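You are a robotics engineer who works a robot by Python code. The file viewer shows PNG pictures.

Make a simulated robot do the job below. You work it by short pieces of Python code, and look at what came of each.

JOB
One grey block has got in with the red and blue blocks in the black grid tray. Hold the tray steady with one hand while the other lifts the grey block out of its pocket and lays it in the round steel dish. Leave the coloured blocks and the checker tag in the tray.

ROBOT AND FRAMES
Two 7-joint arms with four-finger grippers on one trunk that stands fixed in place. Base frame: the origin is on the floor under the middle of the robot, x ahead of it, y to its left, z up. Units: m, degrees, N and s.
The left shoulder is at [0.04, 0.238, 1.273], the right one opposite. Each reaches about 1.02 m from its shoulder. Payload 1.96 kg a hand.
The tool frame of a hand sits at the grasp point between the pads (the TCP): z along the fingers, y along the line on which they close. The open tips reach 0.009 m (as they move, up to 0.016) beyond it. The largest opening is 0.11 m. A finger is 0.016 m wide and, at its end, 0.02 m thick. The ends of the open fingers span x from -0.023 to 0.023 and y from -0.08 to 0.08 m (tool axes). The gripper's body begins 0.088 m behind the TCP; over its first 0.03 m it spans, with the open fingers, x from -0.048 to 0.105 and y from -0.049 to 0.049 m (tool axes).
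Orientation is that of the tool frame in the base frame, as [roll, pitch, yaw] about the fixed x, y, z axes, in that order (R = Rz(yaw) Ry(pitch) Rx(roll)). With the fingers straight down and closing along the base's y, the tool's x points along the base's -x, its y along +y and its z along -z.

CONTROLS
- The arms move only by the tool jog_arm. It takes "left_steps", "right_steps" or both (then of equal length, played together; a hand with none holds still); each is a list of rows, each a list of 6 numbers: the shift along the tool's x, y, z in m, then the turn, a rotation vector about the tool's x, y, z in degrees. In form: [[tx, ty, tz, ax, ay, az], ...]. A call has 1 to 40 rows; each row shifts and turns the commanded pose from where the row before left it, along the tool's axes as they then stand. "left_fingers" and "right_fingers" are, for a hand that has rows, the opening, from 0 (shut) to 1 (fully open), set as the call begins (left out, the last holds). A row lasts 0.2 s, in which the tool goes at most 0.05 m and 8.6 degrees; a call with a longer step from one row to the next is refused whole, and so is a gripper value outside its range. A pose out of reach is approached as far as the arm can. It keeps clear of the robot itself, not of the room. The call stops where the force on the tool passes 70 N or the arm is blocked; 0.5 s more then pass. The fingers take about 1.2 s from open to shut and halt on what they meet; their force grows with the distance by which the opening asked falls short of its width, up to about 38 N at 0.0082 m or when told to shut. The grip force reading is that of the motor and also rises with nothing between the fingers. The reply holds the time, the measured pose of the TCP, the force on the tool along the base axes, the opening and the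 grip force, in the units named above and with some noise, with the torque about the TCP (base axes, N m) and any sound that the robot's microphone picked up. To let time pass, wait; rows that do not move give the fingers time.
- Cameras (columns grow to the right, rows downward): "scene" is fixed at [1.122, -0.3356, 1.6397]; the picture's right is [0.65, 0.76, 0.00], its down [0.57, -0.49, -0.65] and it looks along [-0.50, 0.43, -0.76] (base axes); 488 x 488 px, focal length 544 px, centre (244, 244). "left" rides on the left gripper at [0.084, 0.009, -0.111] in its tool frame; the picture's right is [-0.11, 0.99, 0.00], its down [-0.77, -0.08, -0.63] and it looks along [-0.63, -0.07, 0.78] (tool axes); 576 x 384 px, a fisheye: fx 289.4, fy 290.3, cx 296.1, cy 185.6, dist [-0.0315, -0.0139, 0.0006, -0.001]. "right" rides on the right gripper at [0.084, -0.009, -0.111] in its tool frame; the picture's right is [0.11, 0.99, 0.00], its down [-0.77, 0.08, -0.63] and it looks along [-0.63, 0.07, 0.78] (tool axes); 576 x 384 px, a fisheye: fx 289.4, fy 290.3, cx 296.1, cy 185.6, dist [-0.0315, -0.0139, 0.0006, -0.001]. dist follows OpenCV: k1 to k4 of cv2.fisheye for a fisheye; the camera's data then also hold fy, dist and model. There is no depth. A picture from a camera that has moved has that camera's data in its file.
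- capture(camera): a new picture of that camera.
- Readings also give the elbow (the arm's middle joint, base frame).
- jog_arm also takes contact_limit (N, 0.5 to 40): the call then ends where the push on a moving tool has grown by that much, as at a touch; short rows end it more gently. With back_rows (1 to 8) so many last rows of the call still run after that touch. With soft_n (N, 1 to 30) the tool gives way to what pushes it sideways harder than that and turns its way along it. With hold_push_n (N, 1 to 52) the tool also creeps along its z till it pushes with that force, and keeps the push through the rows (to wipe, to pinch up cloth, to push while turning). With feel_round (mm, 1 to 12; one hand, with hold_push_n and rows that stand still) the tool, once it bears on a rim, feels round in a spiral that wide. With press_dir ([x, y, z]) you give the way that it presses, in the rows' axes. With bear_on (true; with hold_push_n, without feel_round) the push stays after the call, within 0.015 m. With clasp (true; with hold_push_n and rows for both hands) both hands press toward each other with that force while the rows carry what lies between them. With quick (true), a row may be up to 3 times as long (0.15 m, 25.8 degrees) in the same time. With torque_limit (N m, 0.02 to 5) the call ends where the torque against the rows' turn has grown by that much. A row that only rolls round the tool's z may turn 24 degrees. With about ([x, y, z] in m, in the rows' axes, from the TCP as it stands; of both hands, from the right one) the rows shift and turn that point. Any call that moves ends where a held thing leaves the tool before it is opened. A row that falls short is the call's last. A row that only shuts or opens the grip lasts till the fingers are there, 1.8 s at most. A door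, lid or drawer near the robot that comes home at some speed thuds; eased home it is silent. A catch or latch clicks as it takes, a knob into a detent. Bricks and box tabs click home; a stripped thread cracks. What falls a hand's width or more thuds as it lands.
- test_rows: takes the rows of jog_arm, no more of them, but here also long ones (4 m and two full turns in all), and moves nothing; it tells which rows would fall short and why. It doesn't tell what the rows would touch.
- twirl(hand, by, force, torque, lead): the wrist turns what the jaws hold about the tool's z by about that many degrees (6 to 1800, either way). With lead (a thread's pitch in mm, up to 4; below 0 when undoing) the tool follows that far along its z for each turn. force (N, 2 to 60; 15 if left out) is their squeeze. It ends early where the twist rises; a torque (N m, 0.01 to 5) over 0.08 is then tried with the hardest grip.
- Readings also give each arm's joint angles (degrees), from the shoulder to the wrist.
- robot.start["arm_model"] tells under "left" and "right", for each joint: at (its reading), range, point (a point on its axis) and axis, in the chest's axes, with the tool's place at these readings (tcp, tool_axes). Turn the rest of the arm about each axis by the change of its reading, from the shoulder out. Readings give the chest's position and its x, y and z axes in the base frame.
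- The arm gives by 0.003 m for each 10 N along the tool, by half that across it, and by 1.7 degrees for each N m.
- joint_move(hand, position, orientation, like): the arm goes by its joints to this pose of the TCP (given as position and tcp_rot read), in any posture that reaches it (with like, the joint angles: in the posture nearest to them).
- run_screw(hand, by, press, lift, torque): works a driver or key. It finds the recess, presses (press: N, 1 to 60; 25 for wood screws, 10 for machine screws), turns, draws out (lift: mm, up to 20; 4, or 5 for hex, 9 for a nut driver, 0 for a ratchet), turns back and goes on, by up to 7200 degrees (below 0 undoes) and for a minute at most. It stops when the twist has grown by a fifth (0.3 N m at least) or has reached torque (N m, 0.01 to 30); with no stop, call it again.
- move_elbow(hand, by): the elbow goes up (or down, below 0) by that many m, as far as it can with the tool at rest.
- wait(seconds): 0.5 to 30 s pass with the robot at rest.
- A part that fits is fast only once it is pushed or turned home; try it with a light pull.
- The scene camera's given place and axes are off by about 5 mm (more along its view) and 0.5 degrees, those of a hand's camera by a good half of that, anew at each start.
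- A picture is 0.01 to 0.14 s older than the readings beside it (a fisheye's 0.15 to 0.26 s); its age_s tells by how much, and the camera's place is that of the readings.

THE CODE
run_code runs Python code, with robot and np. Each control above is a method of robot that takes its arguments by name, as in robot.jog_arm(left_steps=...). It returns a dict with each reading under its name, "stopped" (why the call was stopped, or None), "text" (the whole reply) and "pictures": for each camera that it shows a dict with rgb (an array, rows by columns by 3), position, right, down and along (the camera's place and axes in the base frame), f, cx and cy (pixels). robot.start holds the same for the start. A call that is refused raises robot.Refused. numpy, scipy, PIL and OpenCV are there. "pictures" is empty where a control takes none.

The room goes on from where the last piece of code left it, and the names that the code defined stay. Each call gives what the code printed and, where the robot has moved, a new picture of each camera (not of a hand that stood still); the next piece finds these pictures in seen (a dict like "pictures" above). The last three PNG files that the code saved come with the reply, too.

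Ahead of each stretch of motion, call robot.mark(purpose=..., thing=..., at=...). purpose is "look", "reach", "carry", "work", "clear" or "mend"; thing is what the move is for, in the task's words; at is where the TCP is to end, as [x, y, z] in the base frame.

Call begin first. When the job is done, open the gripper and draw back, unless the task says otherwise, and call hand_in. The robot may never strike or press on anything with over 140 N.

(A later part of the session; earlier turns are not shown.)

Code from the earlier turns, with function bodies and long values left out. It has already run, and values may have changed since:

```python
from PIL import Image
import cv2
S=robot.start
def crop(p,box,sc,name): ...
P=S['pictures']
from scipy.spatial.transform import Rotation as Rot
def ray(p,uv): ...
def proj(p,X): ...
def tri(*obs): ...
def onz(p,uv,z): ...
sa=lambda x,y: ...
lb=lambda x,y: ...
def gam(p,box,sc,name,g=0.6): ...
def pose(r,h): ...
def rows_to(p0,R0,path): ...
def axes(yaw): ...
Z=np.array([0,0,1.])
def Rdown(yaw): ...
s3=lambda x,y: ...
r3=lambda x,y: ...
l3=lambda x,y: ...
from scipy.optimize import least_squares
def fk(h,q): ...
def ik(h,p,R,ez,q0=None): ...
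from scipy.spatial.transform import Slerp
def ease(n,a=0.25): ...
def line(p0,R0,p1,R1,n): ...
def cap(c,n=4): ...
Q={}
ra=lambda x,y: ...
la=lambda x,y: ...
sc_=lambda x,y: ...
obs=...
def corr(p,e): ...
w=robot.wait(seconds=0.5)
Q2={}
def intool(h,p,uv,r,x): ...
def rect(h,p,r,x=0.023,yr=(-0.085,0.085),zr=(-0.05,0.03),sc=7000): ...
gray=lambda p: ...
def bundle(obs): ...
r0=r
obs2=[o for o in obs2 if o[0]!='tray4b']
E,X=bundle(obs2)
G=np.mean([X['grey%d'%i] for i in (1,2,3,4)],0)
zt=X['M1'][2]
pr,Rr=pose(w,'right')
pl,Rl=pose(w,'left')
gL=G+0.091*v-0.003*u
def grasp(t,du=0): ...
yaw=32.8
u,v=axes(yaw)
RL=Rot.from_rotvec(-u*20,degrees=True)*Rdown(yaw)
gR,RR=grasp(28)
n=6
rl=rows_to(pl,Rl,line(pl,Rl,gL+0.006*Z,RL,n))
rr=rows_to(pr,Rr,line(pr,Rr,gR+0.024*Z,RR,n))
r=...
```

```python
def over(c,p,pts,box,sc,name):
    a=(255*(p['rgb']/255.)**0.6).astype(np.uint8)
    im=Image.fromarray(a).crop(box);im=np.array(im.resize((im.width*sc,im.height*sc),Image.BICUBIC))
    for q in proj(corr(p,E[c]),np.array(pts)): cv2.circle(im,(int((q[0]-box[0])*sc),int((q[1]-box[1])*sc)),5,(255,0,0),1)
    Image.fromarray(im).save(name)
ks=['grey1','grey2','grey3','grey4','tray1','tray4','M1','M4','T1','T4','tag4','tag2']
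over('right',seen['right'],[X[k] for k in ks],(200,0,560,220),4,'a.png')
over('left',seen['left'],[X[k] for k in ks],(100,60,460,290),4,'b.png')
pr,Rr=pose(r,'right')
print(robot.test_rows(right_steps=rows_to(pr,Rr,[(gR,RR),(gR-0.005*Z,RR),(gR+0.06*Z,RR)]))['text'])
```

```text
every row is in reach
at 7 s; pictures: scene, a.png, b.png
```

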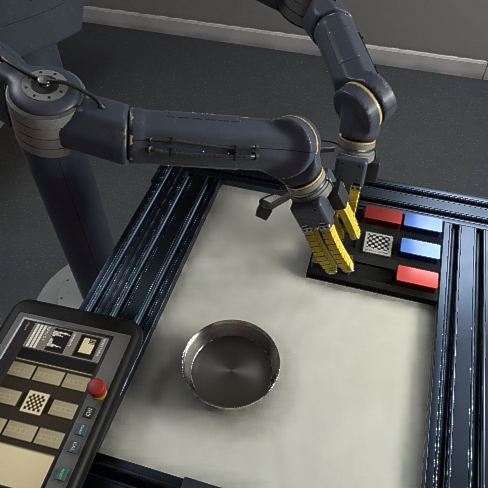

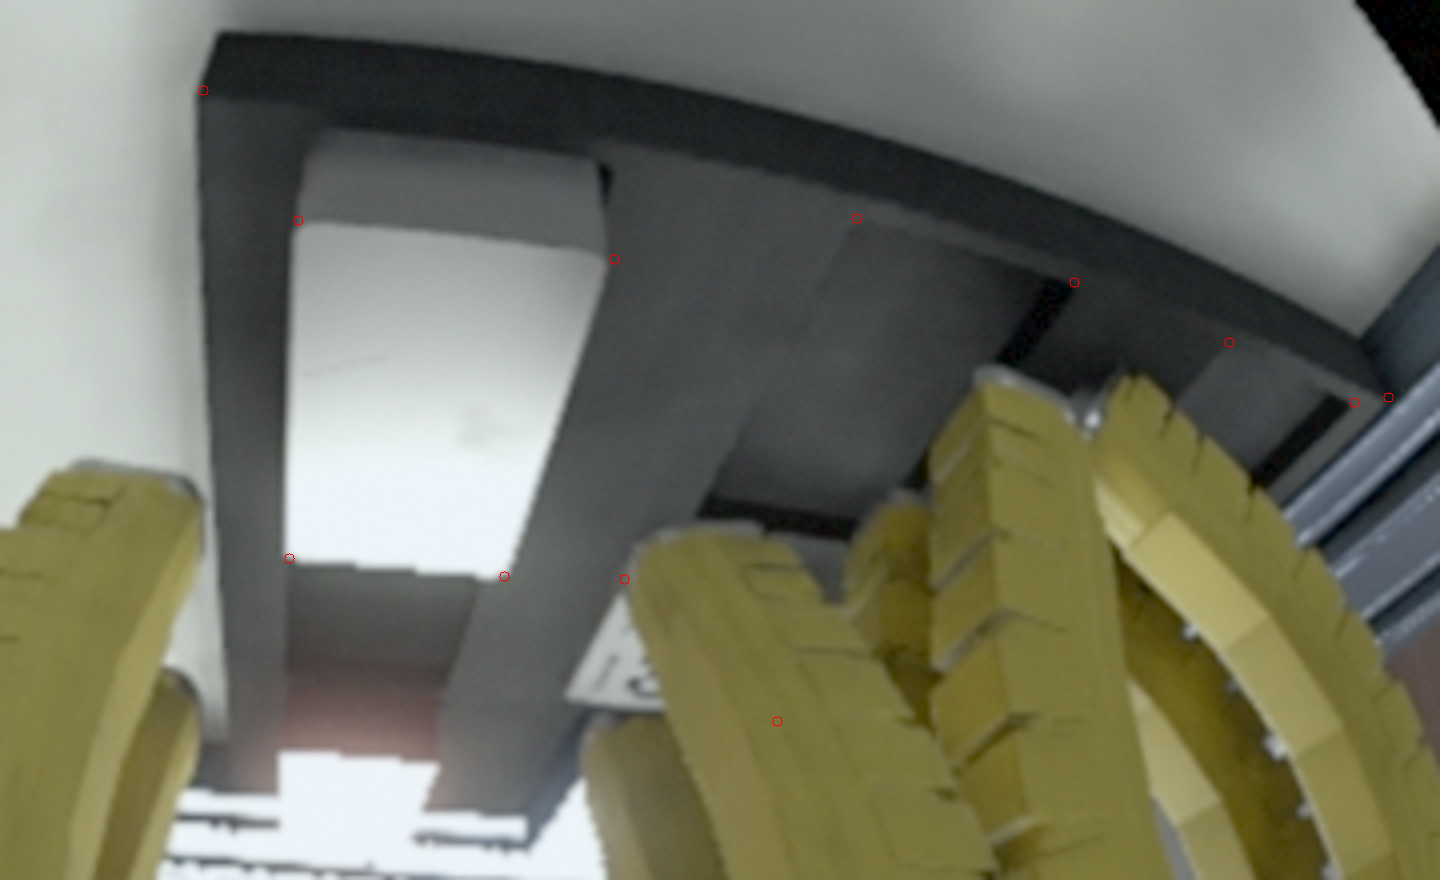

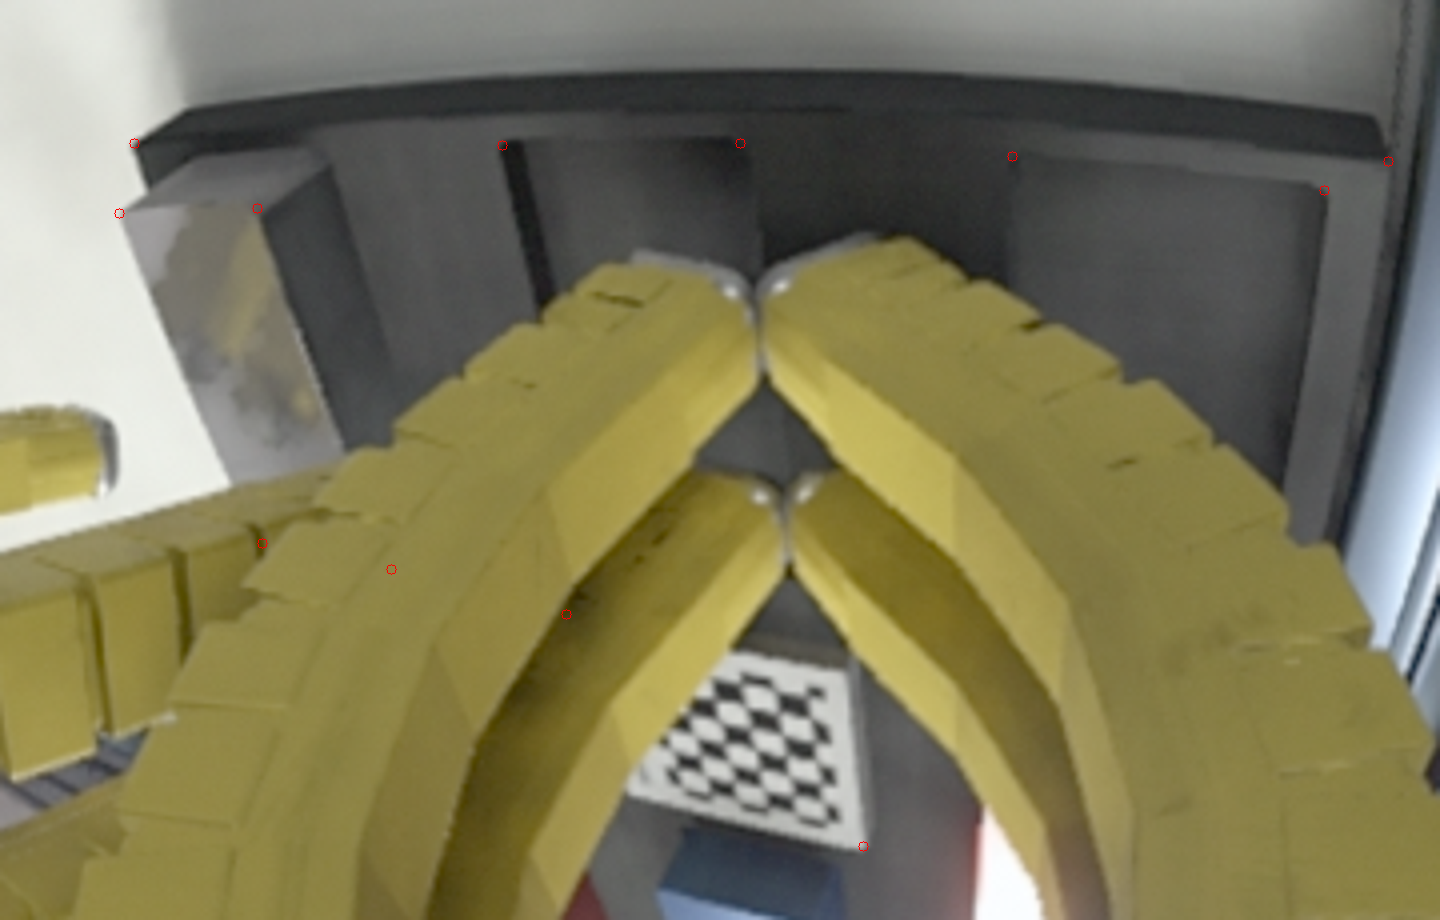

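```python
path=[(gR+dz*Z,RR) for dz in (0.0195,0.0145,0.0095,0.0055,0.003,0.0015,0.0003,-0.0007,-0.0017,-0.0027,-0.0037)]
robot.mark(purpose='reach',thing='grey block',at=gR.tolist())
r=robot.jog_arm(right_steps=rows_to(pr,Rr,path),contact_limit=3);print(gR,r['stopped'],r['text'])
```

```text
[0.7706 0.1854 0.8825] stopped in row 11 (right hand): the force on the tool changed by as much as was asked; the commanded pose now lies on the row's line, as far along as the tool got clock: 9.8
left_position: [0.7093, 0.2547, 0.8762]
left_tcp_rot: [-160.1, 0.0, -147.4]
left_contact_force: [-1.2, -0.6, 16.0]
left_still pressing with: 16
left_torque: [0.1, 0.13, 0.03]
left_grip_width: 0.0
left_grip_force: 27.8
left_joint angles: [61.5, 38.2, -67.4, 76.7, -128.3, 83.6, -138.6]
left_elbow: [0.3673, 0.4895, 1.1083]
right_position: [0.7715, 0.1866, 0.8824]
right_tcp_rot: [-179.9, 28.2, -147.3]
right_contact_force: [-0.2, -0.1, 0.6]
right_torque: [0.02, 0.03, 0.0]
right_grip_width: 0.0543
right_grip_force: 3.4
right_joint angles: [74.3, -11.3, -92.6, 40.0, -128.8, 61.5, -171.5]
right_elbow: [0.4504, -0.1185, 1.1562]
right joints allow a turn about the tool's z of: [360.0, 0.0]
chest position: [-0.0011, -0.0011, 1.2735]
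chest axes: [[1.0, 0.0, 0.0005], [0.0, 1.0, 0.0002], [-0.0005, -0.0002, 1.0]]
stopped in row 11 (right hand): the force on the tool changed by as much as was asked; the commanded pose now lies on the row's line, as far along as the tool got
at 10 s; pictures: scene, right
```

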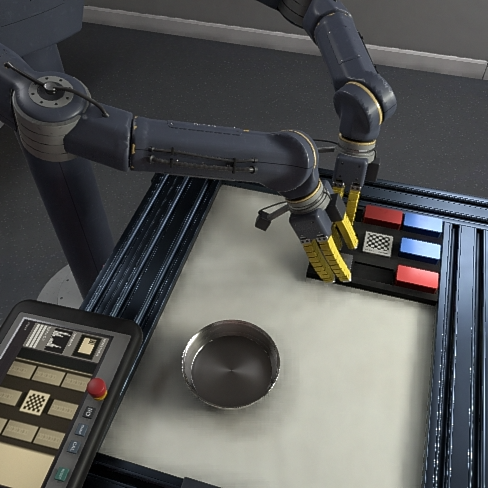

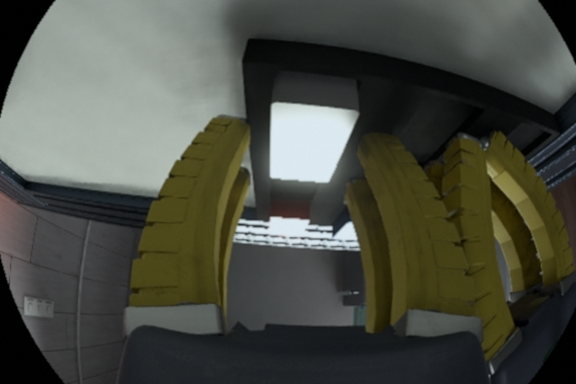

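```python
robot.mark(purpose='reach',thing='grey block',at=list(r['right_position']))
r=robot.jog_arm(right_steps=[[0]*6],right_fingers=0.21);print(r['text'])
A,_=cap('right');B,_=cap('left');C,_=cap('scene')
gam(A,(200,20,440,230),4,'a.png');gam(B,(60,70,280,260),5,'b.png');gam(C,(280,200,400,310),8,'c.png')
```

```text
clock: 10.8
left_position: [0.7093, 0.2547, 0.8763]
left_tcp_rot: [-160.1, 0.0, -147.4]
left_contact_force: [-1.0, -1.0, 15.3]
left_mean force: [-0.74, -1.4, 15.29]
left_still pressing with: 16
left_torque: [0.13, 0.11, 0.03]
left_grip_width: 0.0
left_grip_force: 27.7
left_joint angles: [61.5, 38.2, -67.4, 76.7, -128.3, 83.6, -138.7]
left_elbow: [0.3673, 0.4895, 1.1083]
right_position: [0.7704, 0.1849, 0.8839]
right_tcp_rot: [180.0, 28.2, -147.3]
right_contact_force: [-2.5, 0.4, 4.2]
right_mean force: [-0.94, 0.34, 2.36]
right_torque: [-0.01, 0.06, -0.04]
right_grip_width: 0.0322
right_grip_force: 29.1
right_joint angles: [74.4, -11.3, -92.6, 40.2, -128.7, 61.6, -171.5]
right_elbow: [0.4498, -0.1172, 1.1593]
right joints allow a turn about the tool's z of: [360.0, 0.0]
chest position: [-0.0014, -0.0011, 1.2735]
chest axes: [[1.0, 0.0, 0.0007], [0.0, 1.0, 0.0003], [-0.0007, -0.0003, 1.0]]
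at 11 s; pictures: scene, right, a.png, b.png, c.png
```

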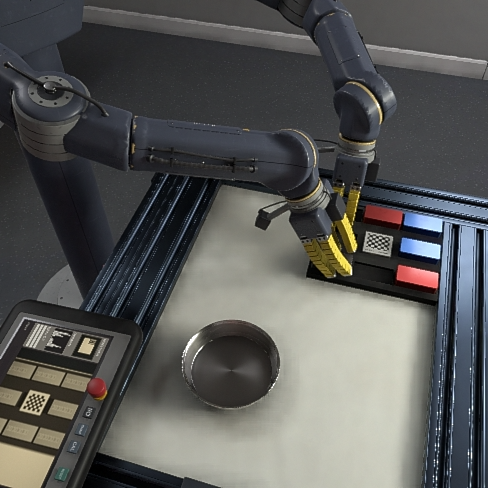

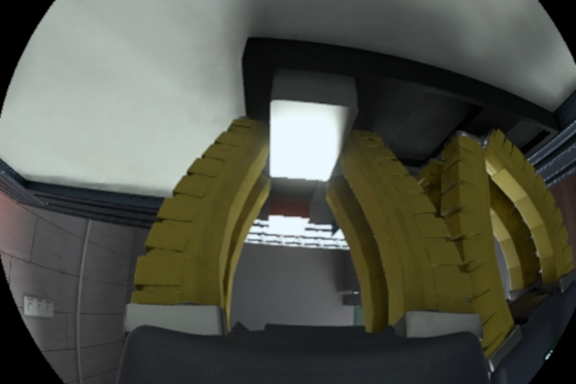

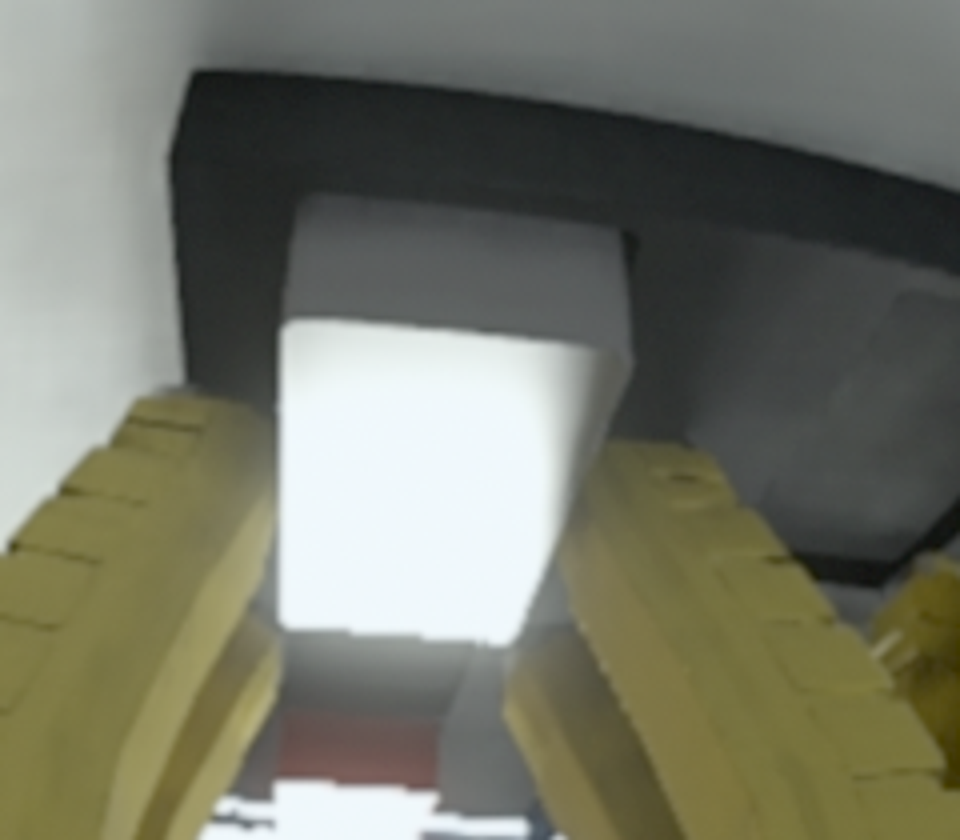

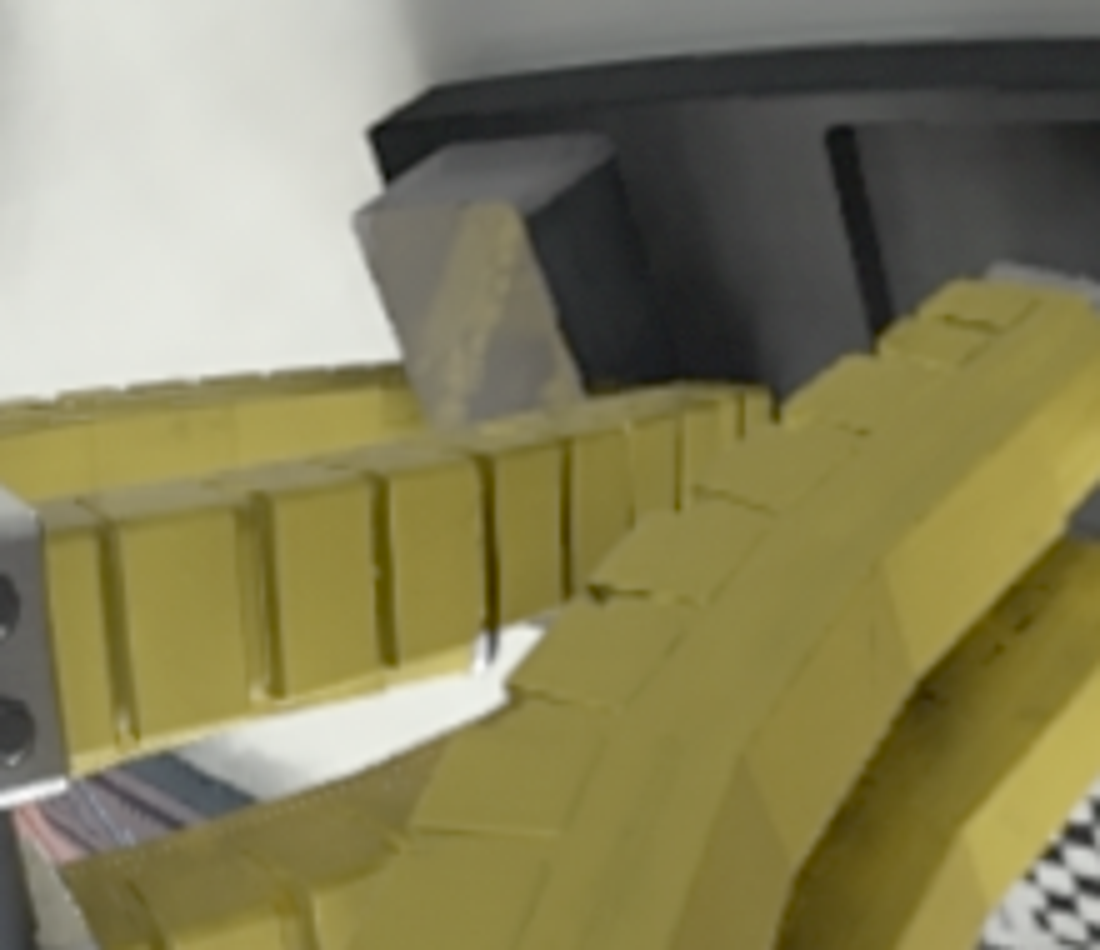

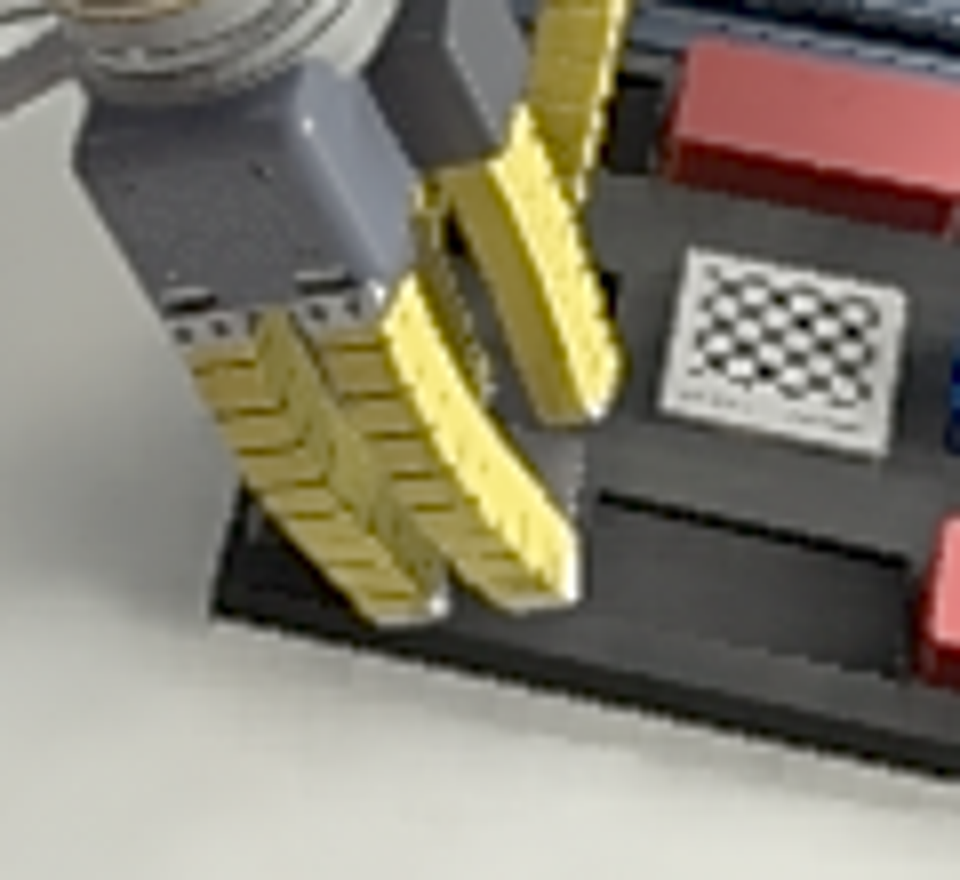

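```python
pg,Rg=pose(r,'right')
path=[(pg+dz*Z,Rg) for dz in (0.001,0.003,0.006,0.009,0.013,0.017,0.020)]
robot.mark(purpose='carry',thing='grey block',at=(pg+0.02*Z).tolist())
r=robot.jog_arm(right_steps=rows_to(pg,Rg,path));print(r['text'])
A2,_=cap('right');B,_=cap('left');C,_=cap('scene')
gam(A2,(200,20,440,230),4,'a.png');gam(B,(60,70,280,260),5,'b.png');gam(C,(280,200,400,310),8,'c.png')
```

```text
clock: 12.7
left_position: [0.7094, 0.2547, 0.8762]
left_tcp_rot: [-160.1, 0.0, -147.4]
left_contact_force: [-1.5, -1.2, 16.3]
left_still pressing with: 16
left_torque: [0.15, 0.13, -0.02]
left_grip_width: 0.0
left_grip_force: 27.6
left_joint angles: [61.5, 38.2, -67.4, 76.7, -128.3, 83.6, -138.6]
left_elbow: [0.3673, 0.4895, 1.1083]
right_position: [0.7713, 0.187, 0.9022]
right_tcp_rot: [180.0, 28.2, -147.3]
right_contact_force: [0.3, 1.1, -0.5]
right_torque: [0.03, 0.0, 0.04]
right_grip_width: 0.0321
right_grip_force: 36.2
right_joint angles: [76.1, -10.7, -92.8, 41.9, -128.3, 63.0, -171.1]
right_elbow: [0.4559, -0.1229, 1.1676]
right joints allow a turn about the tool's z of: [360.0, 0.0]
chest position: [-0.0011, -0.001, 1.2735]
chest axes: [[1.0, 0.0, 0.0005], [0.0, 1.0, 0.0002], [-0.0005, -0.0002, 1.0]]
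at 13 s; pictures: scene, right, a.png, b.png, c.png
```

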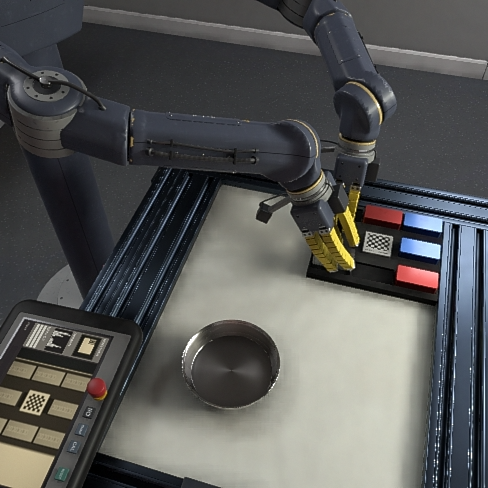

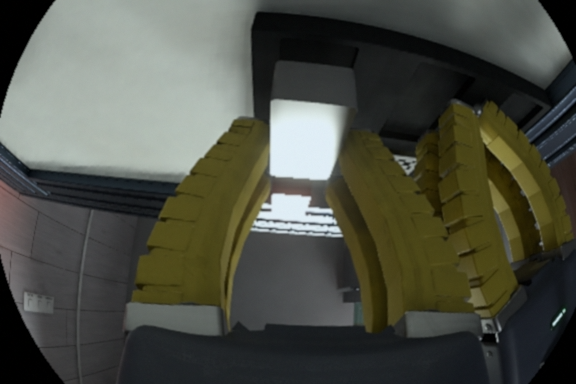

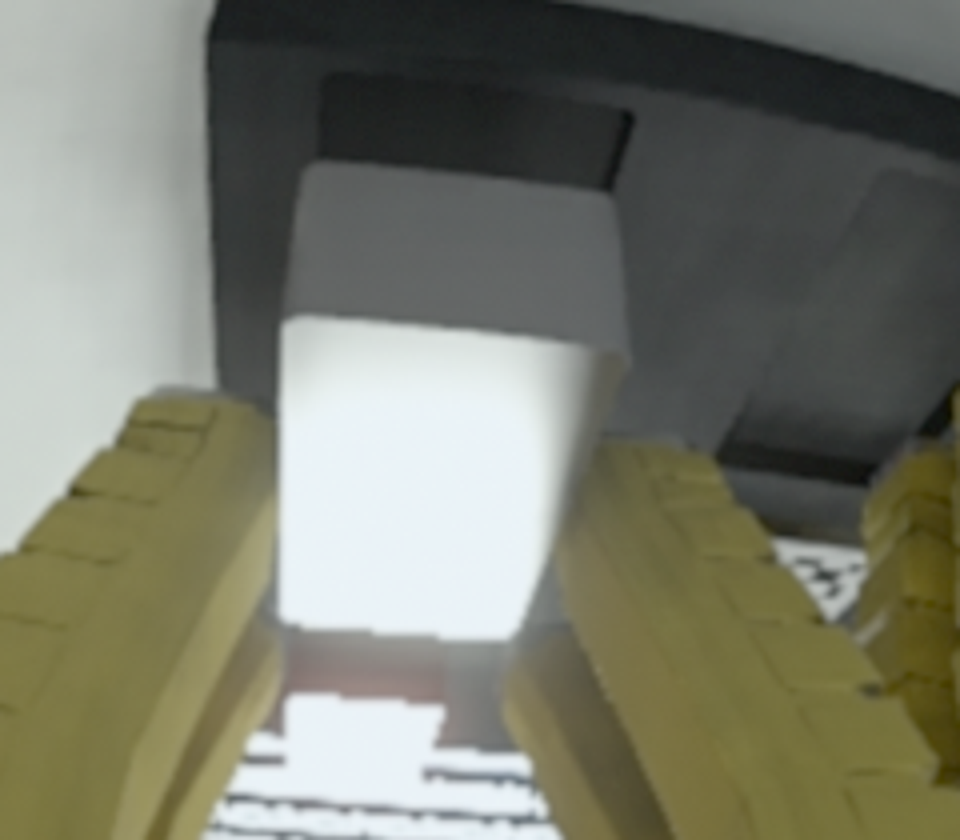

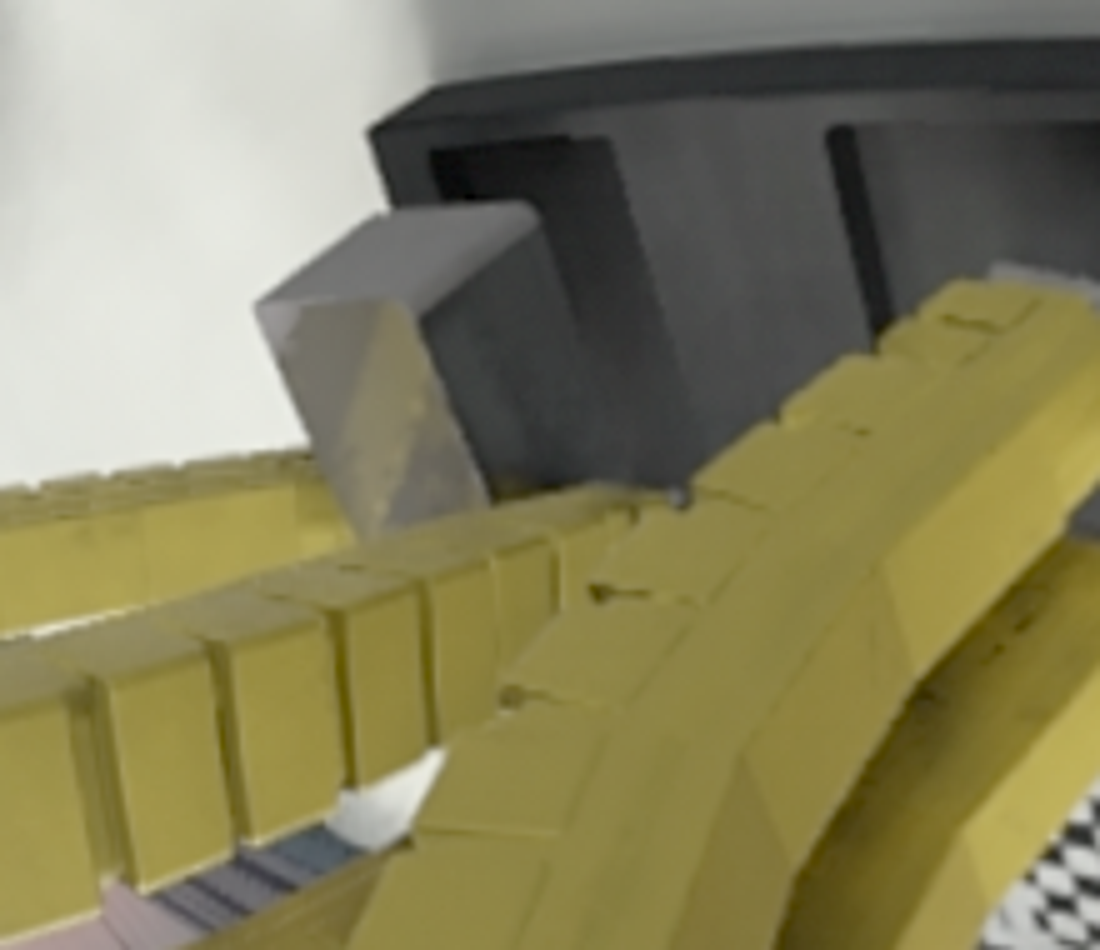

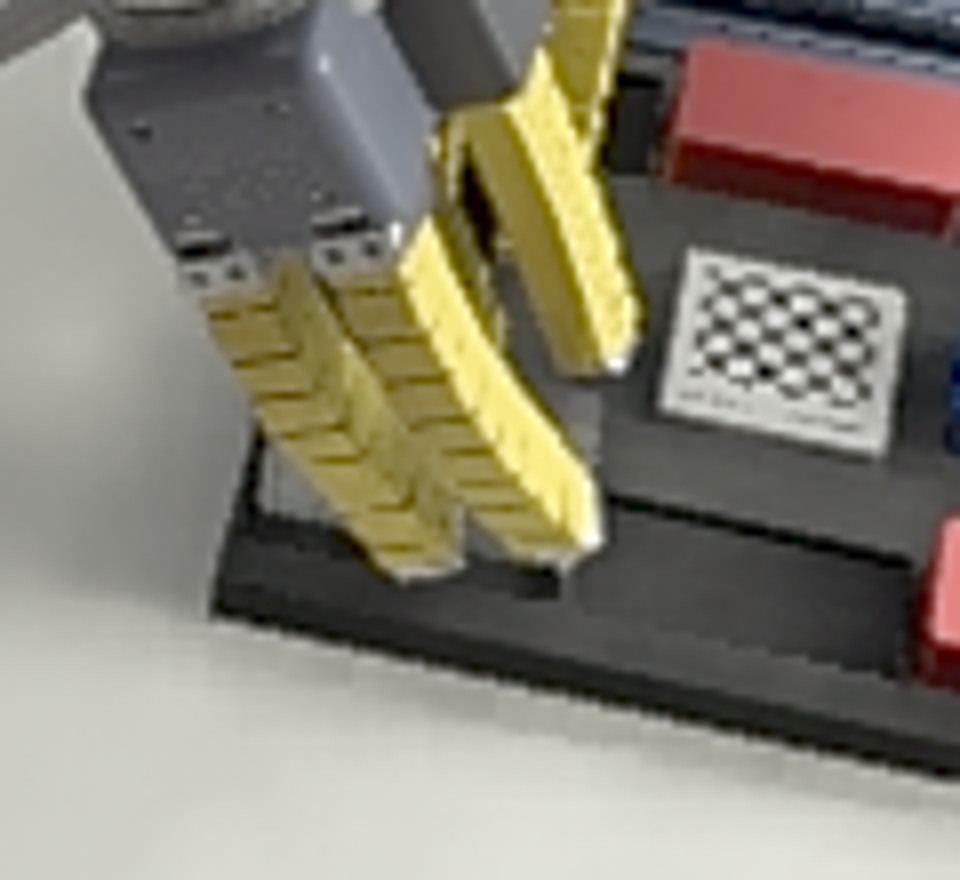

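```python
ps=corr(P['scene'],E['scene'])
for z in (0.848,0.852): print(onz(ps,(160+430/6,300+424/6),z))
for z in (0.875,0.885,0.895):
    pts=np.array([onz(ps,(160+a/6,300+b/6),z) for a,b in ((132,400),(720,380),(430,117),(425,655))]);print(pts.mean(0),np.linalg.norm(pts[0]-pts[1]),np.linalg.norm(pts[2]-pts[3]))
pr,Rr=pose(r,'right')
bt=Rg.inv().apply(G-pg)
D=np.array([0.8005,-0.0912,0.849])
RD=Rot.from_euler('z',-30,degrees=True)*Rg
pD=D+0.0215*Z-RD.apply(bt);print('pD',pD,'cam corner',pD+RD.apply([0.105,-0.03,-0.088]))
from scipy.special import comb
def bez(C,s): n=len(C)-1;return sum(comb(n,i)*s**i*(1-s)**(n-i)*C[i] for i in range(n+1))
def curve(C,R0,R1,n,rs=(0,1)):
    ss=np.linspace(0,1,400);pts=np.array([bez(C,s) for s in ss]);L=np.r_[0,np.cumsum(np.linalg.norm(np.diff(pts,axis=0),axis=1))];L/=L[-1]
    sl=Slerp([0,1],Rot.concatenate([R0,R1]))
    return [(bez(C,np.interp(e,L,ss)),sl(np.clip((e-rs[0])/(rs[1]-rs[0]),0,1))) for e in ease(n)]
pe=pD+0.014*Z
path=curve([pr,pr+0.07*Z-0.02*v,pD+0.125*Z,pD+0.10*Z,pe],Rr,RD,15,(0.03,0.8))
for p,R in path: print(p,round(np.linalg.norm((p+R.apply(bt)-D)[:2]),3),round(p[2]-0.031,3))
print(robot.test_rows(right_steps=rows_to(pr,Rr,path+[(pD-0.006*Z,RD)]))['text'])
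```

```text
[ 0.7996 -0.0905  0.848 ]
[ 0.8012 -0.0918  0.852 ]
[ 0.8007 -0.0915  0.875 ] 0.15113852608592337 0.15344792878269847
[ 0.805  -0.0947  0.885 ] 0.14914632461451982 0.15142528639348446
[ 0.8093 -0.0979  0.895 ] 0.14715412314311618 0.14940264400427047
pD [ 0.8109 -0.091   0.8806] cam corner [ 0.6784 -0.1273  0.9086]
[0.772  0.1857 0.9062] 0.274 0.875
[0.774  0.1792 0.917 ] 0.267 0.886
[0.7773 0.1634 0.9309] 0.252 0.9
[0.7817 0.1376 0.9453] 0.226 0.914
[0.7861 0.1081 0.9569] 0.197 0.926
[0.7903 0.0776 0.9657] 0.167 0.935
[0.7944 0.0465 0.9722] 0.136 0.941
[0.7984 0.015  0.9764] 0.105 0.945
[ 0.8023 -0.0168  0.9776] 0.074 0.947
[ 0.806  -0.0483  0.9738] 0.042 0.943
[ 0.8093 -0.0763  0.9595] 0.015 0.928
[ 0.8107 -0.089   0.933 ] 0.002 0.902
[ 0.8109 -0.0909  0.9117] 0.0 0.881
[ 0.8109 -0.091   0.8989] 0.0 0.868
[ 0.8109 -0.091   0.8946] 0.0 0.864
every row is in reach
at 13 s; pictures: scene
```

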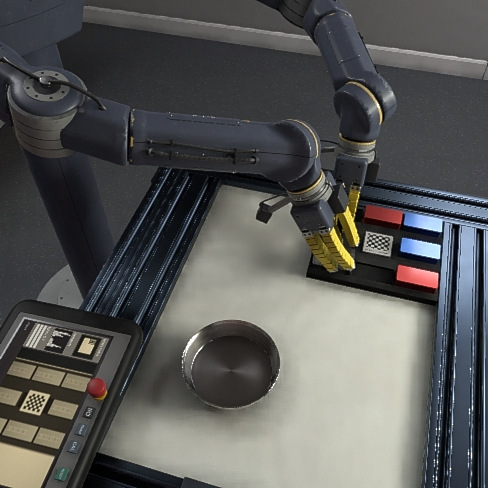

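```python
pe=pD+0.012*Z
path=curve([pr,pr+0.05*Z-0.02*v,pD+0.095*Z,pD+0.08*Z,pe],Rr,RD,15,(0.04,0.8))
robot.mark(purpose='carry',thing='grey block',at=pD.tolist())
r=robot.jog_arm(right_steps=rows_to(pr,Rr,path));print(r['text'])
if not r['stopped'] and r['right_grip_width']>0.029 and np.linalg.norm(r['right_contact_force'])<3:
    path=[(pe-dz*Z,RD) for dz in (0.003,0.006,0.008,0.0095,0.011,0.0125,0.014,0.0155,0.017,0.0185,0.02)]
    r=robot.jog_arm(right_steps=rows_to(pe,RD,path),contact_limit=2.5);print(r['text'])
C,_=cap('scene');gam(C,(110,250,310,430),5,'c.png')
```

```text
clock: 16.0
left_position: [0.7094, 0.2547, 0.8762]
left_tcp_rot: [-160.2, 0.0, -147.4]
left_contact_force: [-0.8, -0.9, 16.2]
left_still pressing with: 16
left_torque: [0.16, 0.12, 0.04]
left_grip_width: 0.0
left_grip_force: 27.3
left_joint angles: [61.5, 38.2, -67.4, 76.7, -128.3, 83.6, -138.6]
left_elbow: [0.3673, 0.4895, 1.1083]
right_position: [0.8109, -0.0936, 0.8912]
right_tcp_rot: [179.9, 28.0, -177.3]
right_contact_force: [0.0, 0.7, -1.1]
right_torque: [0.01, -0.03, -0.02]
right_grip_width: 0.0321
right_grip_force: 36.2
right_joint angles: [77.5, 16.2, -95.7, 64.4, -139.6, 69.0, -143.0]
right_elbow: [0.4626, -0.3312, 1.1739]
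right joints allow a turn about the tool's z of: [330.0, -40.0]
chest position: [-0.001, -0.0011, 1.2735]
chest axes: [[1.0, 0.0, 0.0004], [0.0, 1.0, 0.0003], [-0.0004, -0.0003, 1.0]]
clock: 17.2
left_position: [0.7094, 0.2547, 0.8762]
left_tcp_rot: [-160.1, 0.0, -147.4]
left_contact_force: [-2.7, -1.6, 16.5]
left_still pressing with: 16
left_torque: [0.19, 0.12, 0.04]
left_grip_width: 0.0
left_grip_force: 27.6
left_joint angles: [61.5, 38.2, -67.4, 76.7, -128.3, 83.6, -138.6]
left_elbow: [0.3673, 0.4895, 1.1083]
right_position: [0.811, -0.0926, 0.8877]
right_tcp_rot: [179.9, 28.0, -177.2]
right_contact_force: [0.4, -0.4, -0.7]
right_torque: [-0.02, -0.02, -0.01]
right_grip_width: 0.0321
right_grip_force: 36.3
right_joint angles: [77.2, 15.9, -95.7, 63.8, -139.5, 68.6, -143.1]
right_elbow: [0.4647, -0.3279, 1.174]
right joints allow a turn about the tool's z of: [330.0, -40.0]
chest position: [-0.0011, -0.0011, 1.2735]
chest axes: [[1.0, 0.0, 0.0005], [0.0, 1.0, 0.0002], [-0.0005, -0.0002, 1.0]]
stopped in row 3 (right hand): the force on the tool changed by as much as was asked; the commanded pose now lies on the row's line, as far along as the tool got
at 17 s; pictures: scene, right, c.png
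```

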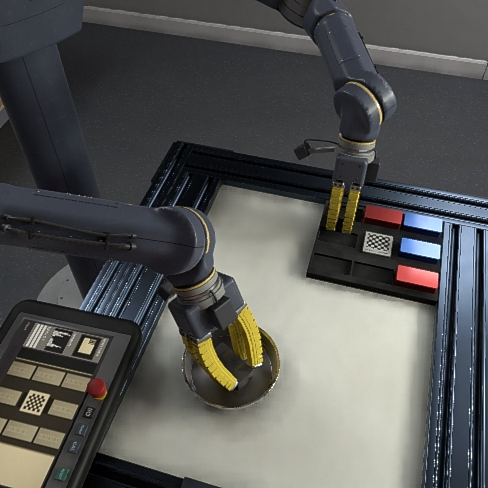

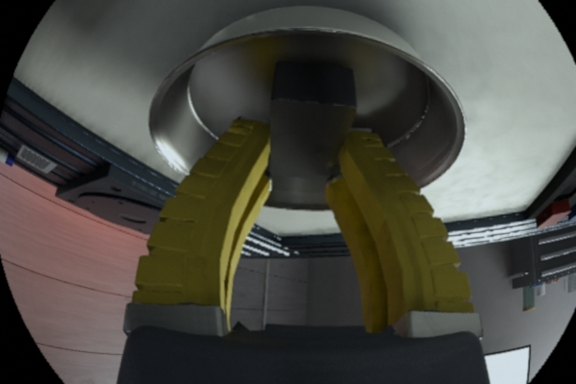

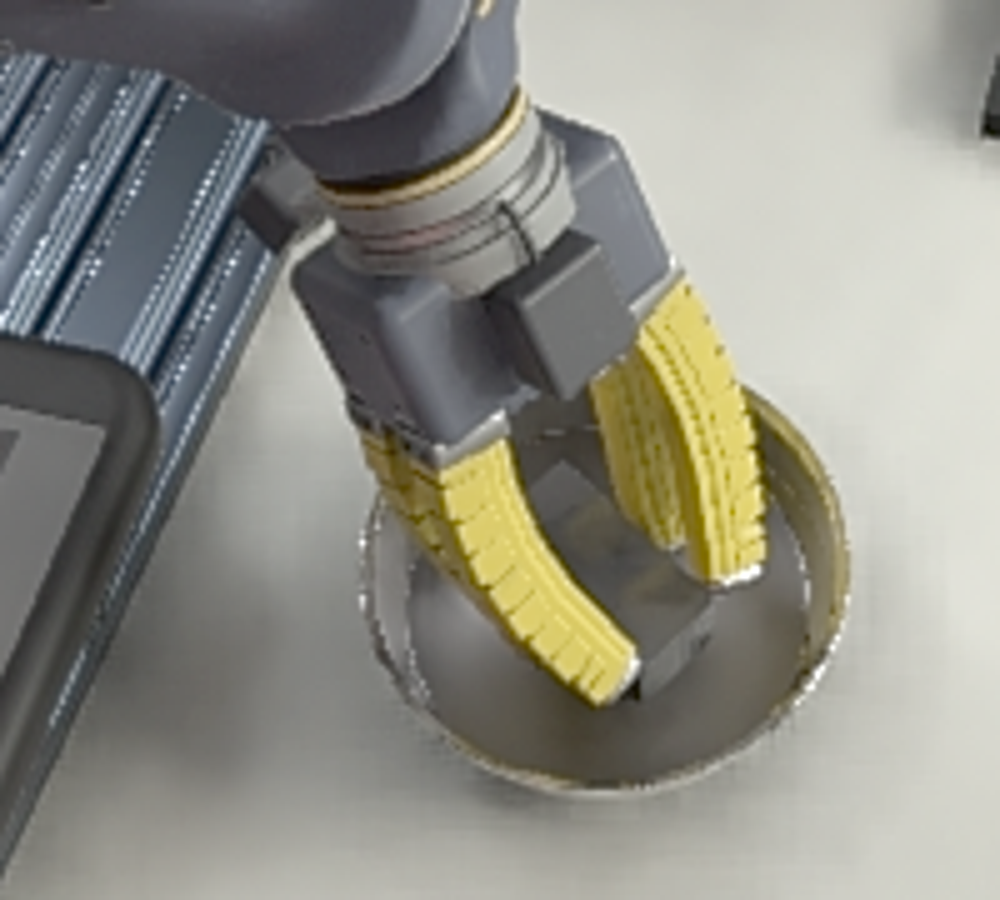

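```python
pr,Rr=pose(r,'right')
robot.mark(purpose='carry',thing='grey block',at=pD.tolist())
path=[(pr-0.0011*(i+1)*Z,Rr) for i in range(11)]
r=robot.jog_arm(right_steps=rows_to(pr,Rr,path),contact_limit=4.5);print(r['text'])
A,_=cap('right');gam(A,(130,0,490,230),4,'a.png')
```

```text
clock: 18.5
left_position: [0.7094, 0.2547, 0.8762]
left_tcp_rot: [-160.1, 0.0, -147.4]
left_contact_force: [-1.3, -1.4, 16.8]
left_still pressing with: 16
left_torque: [0.16, 0.11, 0.0]
left_grip_width: 0.0
left_grip_force: 27.8
left_joint angles: [61.5, 38.2, -67.4, 76.7, -128.3, 83.6, -138.6]
left_elbow: [0.3673, 0.4895, 1.1083]
right_position: [0.8113, -0.0927, 0.888]
right_tcp_rot: [179.9, 28.0, -177.3]
right_contact_force: [-0.7, -0.5, 0.5]
right_torque: [-0.01, -0.04, 0.0]
right_grip_width: 0.0321
right_grip_force: 36.1
right_joint angles: [77.2, 16.0, -95.8, 63.8, -139.4, 68.5, -143.1]
right_elbow: [0.4623, -0.3271, 1.1711]
right joints allow a turn about the tool's z of: [330.0, -40.0]
chest position: [-0.0011, -0.0011, 1.2735]
chest axes: [[1.0, 0.0, 0.0005], [0.0, 1.0, 0.0002], [-0.0005, -0.0002, 1.0]]
stopped in row 4 (right hand): the force on the tool changed by as much as was asked; the commanded pose now lies on the row's line, as far along as the tool got
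at 18 s; pictures: scene, a.png
```

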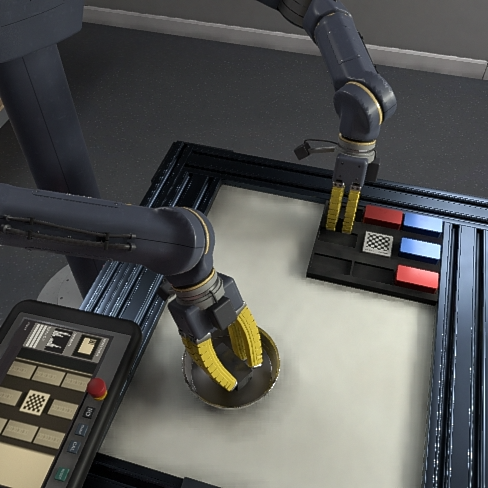

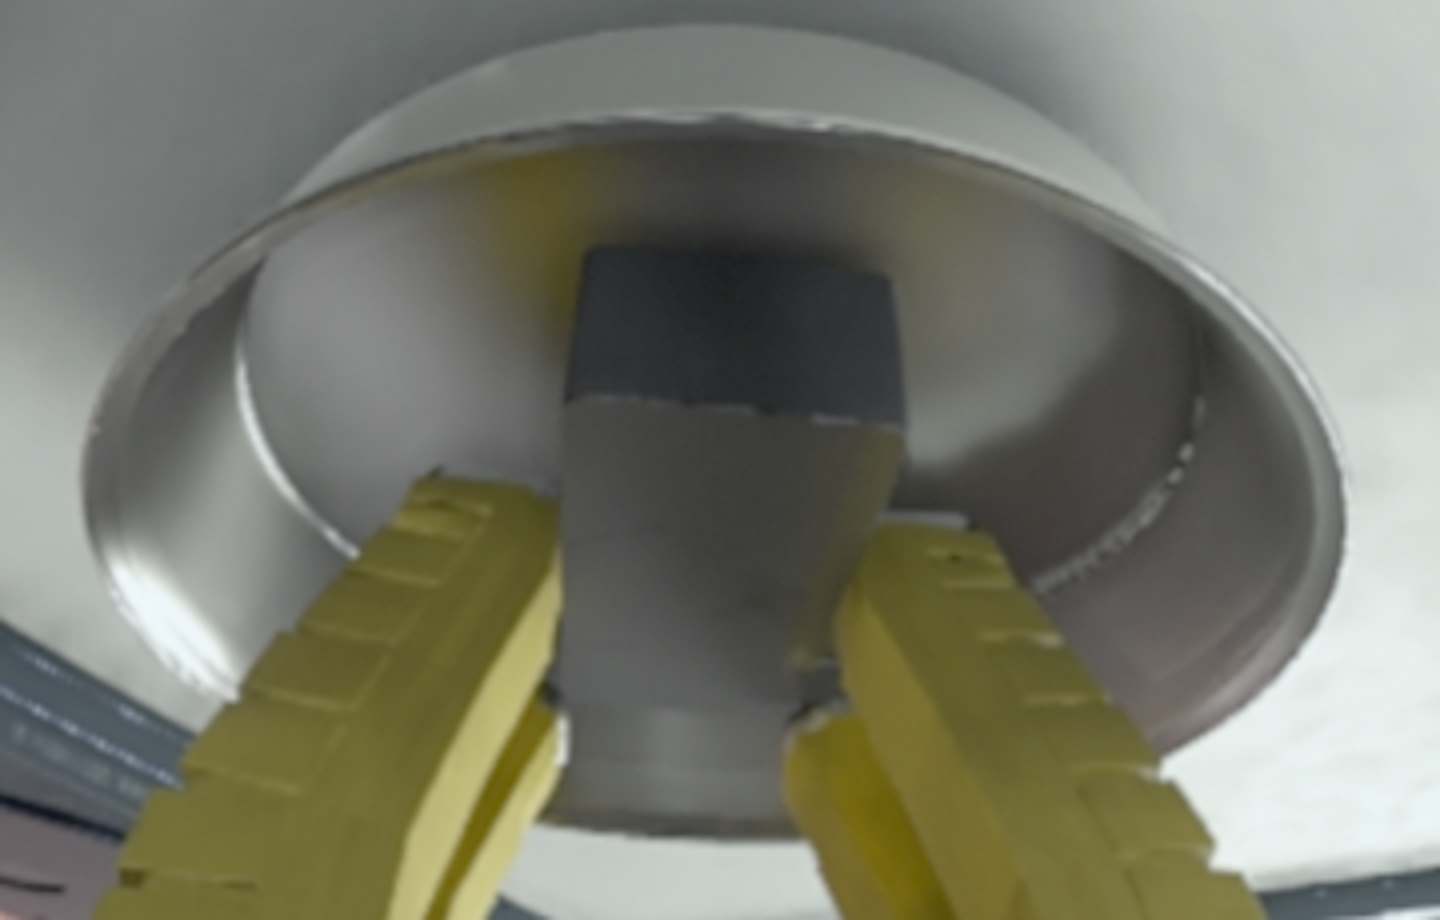

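```python
pa=corr(A,E['right']);f4=lambda x,y:(130+x/4,y/4);f6=lambda x,y:(160+x/6,300+y/6)
def fitc(ob,z0):
    f=lambda x:[np.linalg.norm(onz(p,uv,x[2])[:2]-x[:2])-x[3] for p,uv in ob]
    s=least_squares(f,[0.8,-0.09,z0,0.07]);return s.x,np.abs(s.fun).max()
print('floor',fitc([(pa,f4(*a)) for a in((243,330),(242,385),(275,470),(345,548),(1200,410),(1183,475),(1130,535),(1045,585))]+[(ps,f6(*a)) for a in((190,410),(240,295),(305,243),(430,213),(548,237),(670,430),(658,515),(210,540))],0.85))
print('rim',fitc([(pa,f4(*a)) for a in((82,480),(180,290),(400,160),(720,112),(1000,160),(1230,275),(1346,510),(1290,670),(150,640),(680,838))]+[(ps,f6(*a)) for a in((132,400),(720,380),(430,117),(425,655))],0.88))
for a in((586,248),(891,278)): print([onz(pa,f4(*a),z) for z in(0.852,0.857)])
for a in((565,400),(906,428)): print([onz(pa,f4(*a),z) for z in(0.878,)])
print('dish foot',onz(pa,f4(720,24),0.846),onz(pa,f4(720,24),0.852))
B,_=cap('left');C,_=cap('scene');gam(B,(0,0,200,200),5,'b.png');gam(C,(110,260,220,350),9,'c.png')
```

```text
floor (array([ 0.802 , -0.0927,  0.8545,  0.0637]), np.float64(0.0016257893857828734))
rim (array([ 0.8033, -0.0923,  0.8842,  0.0743]), np.float64(0.001891102128929678))
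[array([ 0.7748, -0.1127,  0.852 ]), array([ 0.7702, -0.1126,  0.857 ])]
[array([ 0.7721, -0.0785,  0.852 ]), array([ 0.7677, -0.0802,  0.857 ])]
[array([ 0.7708, -0.1127,  0.878 ])]
[array([ 0.7678, -0.0802,  0.878 ])]
dish foot [ 0.746  -0.1028  0.846 ] [ 0.7425 -0.1034  0.852 ]
at 18 s; pictures: b.png, c.png
```

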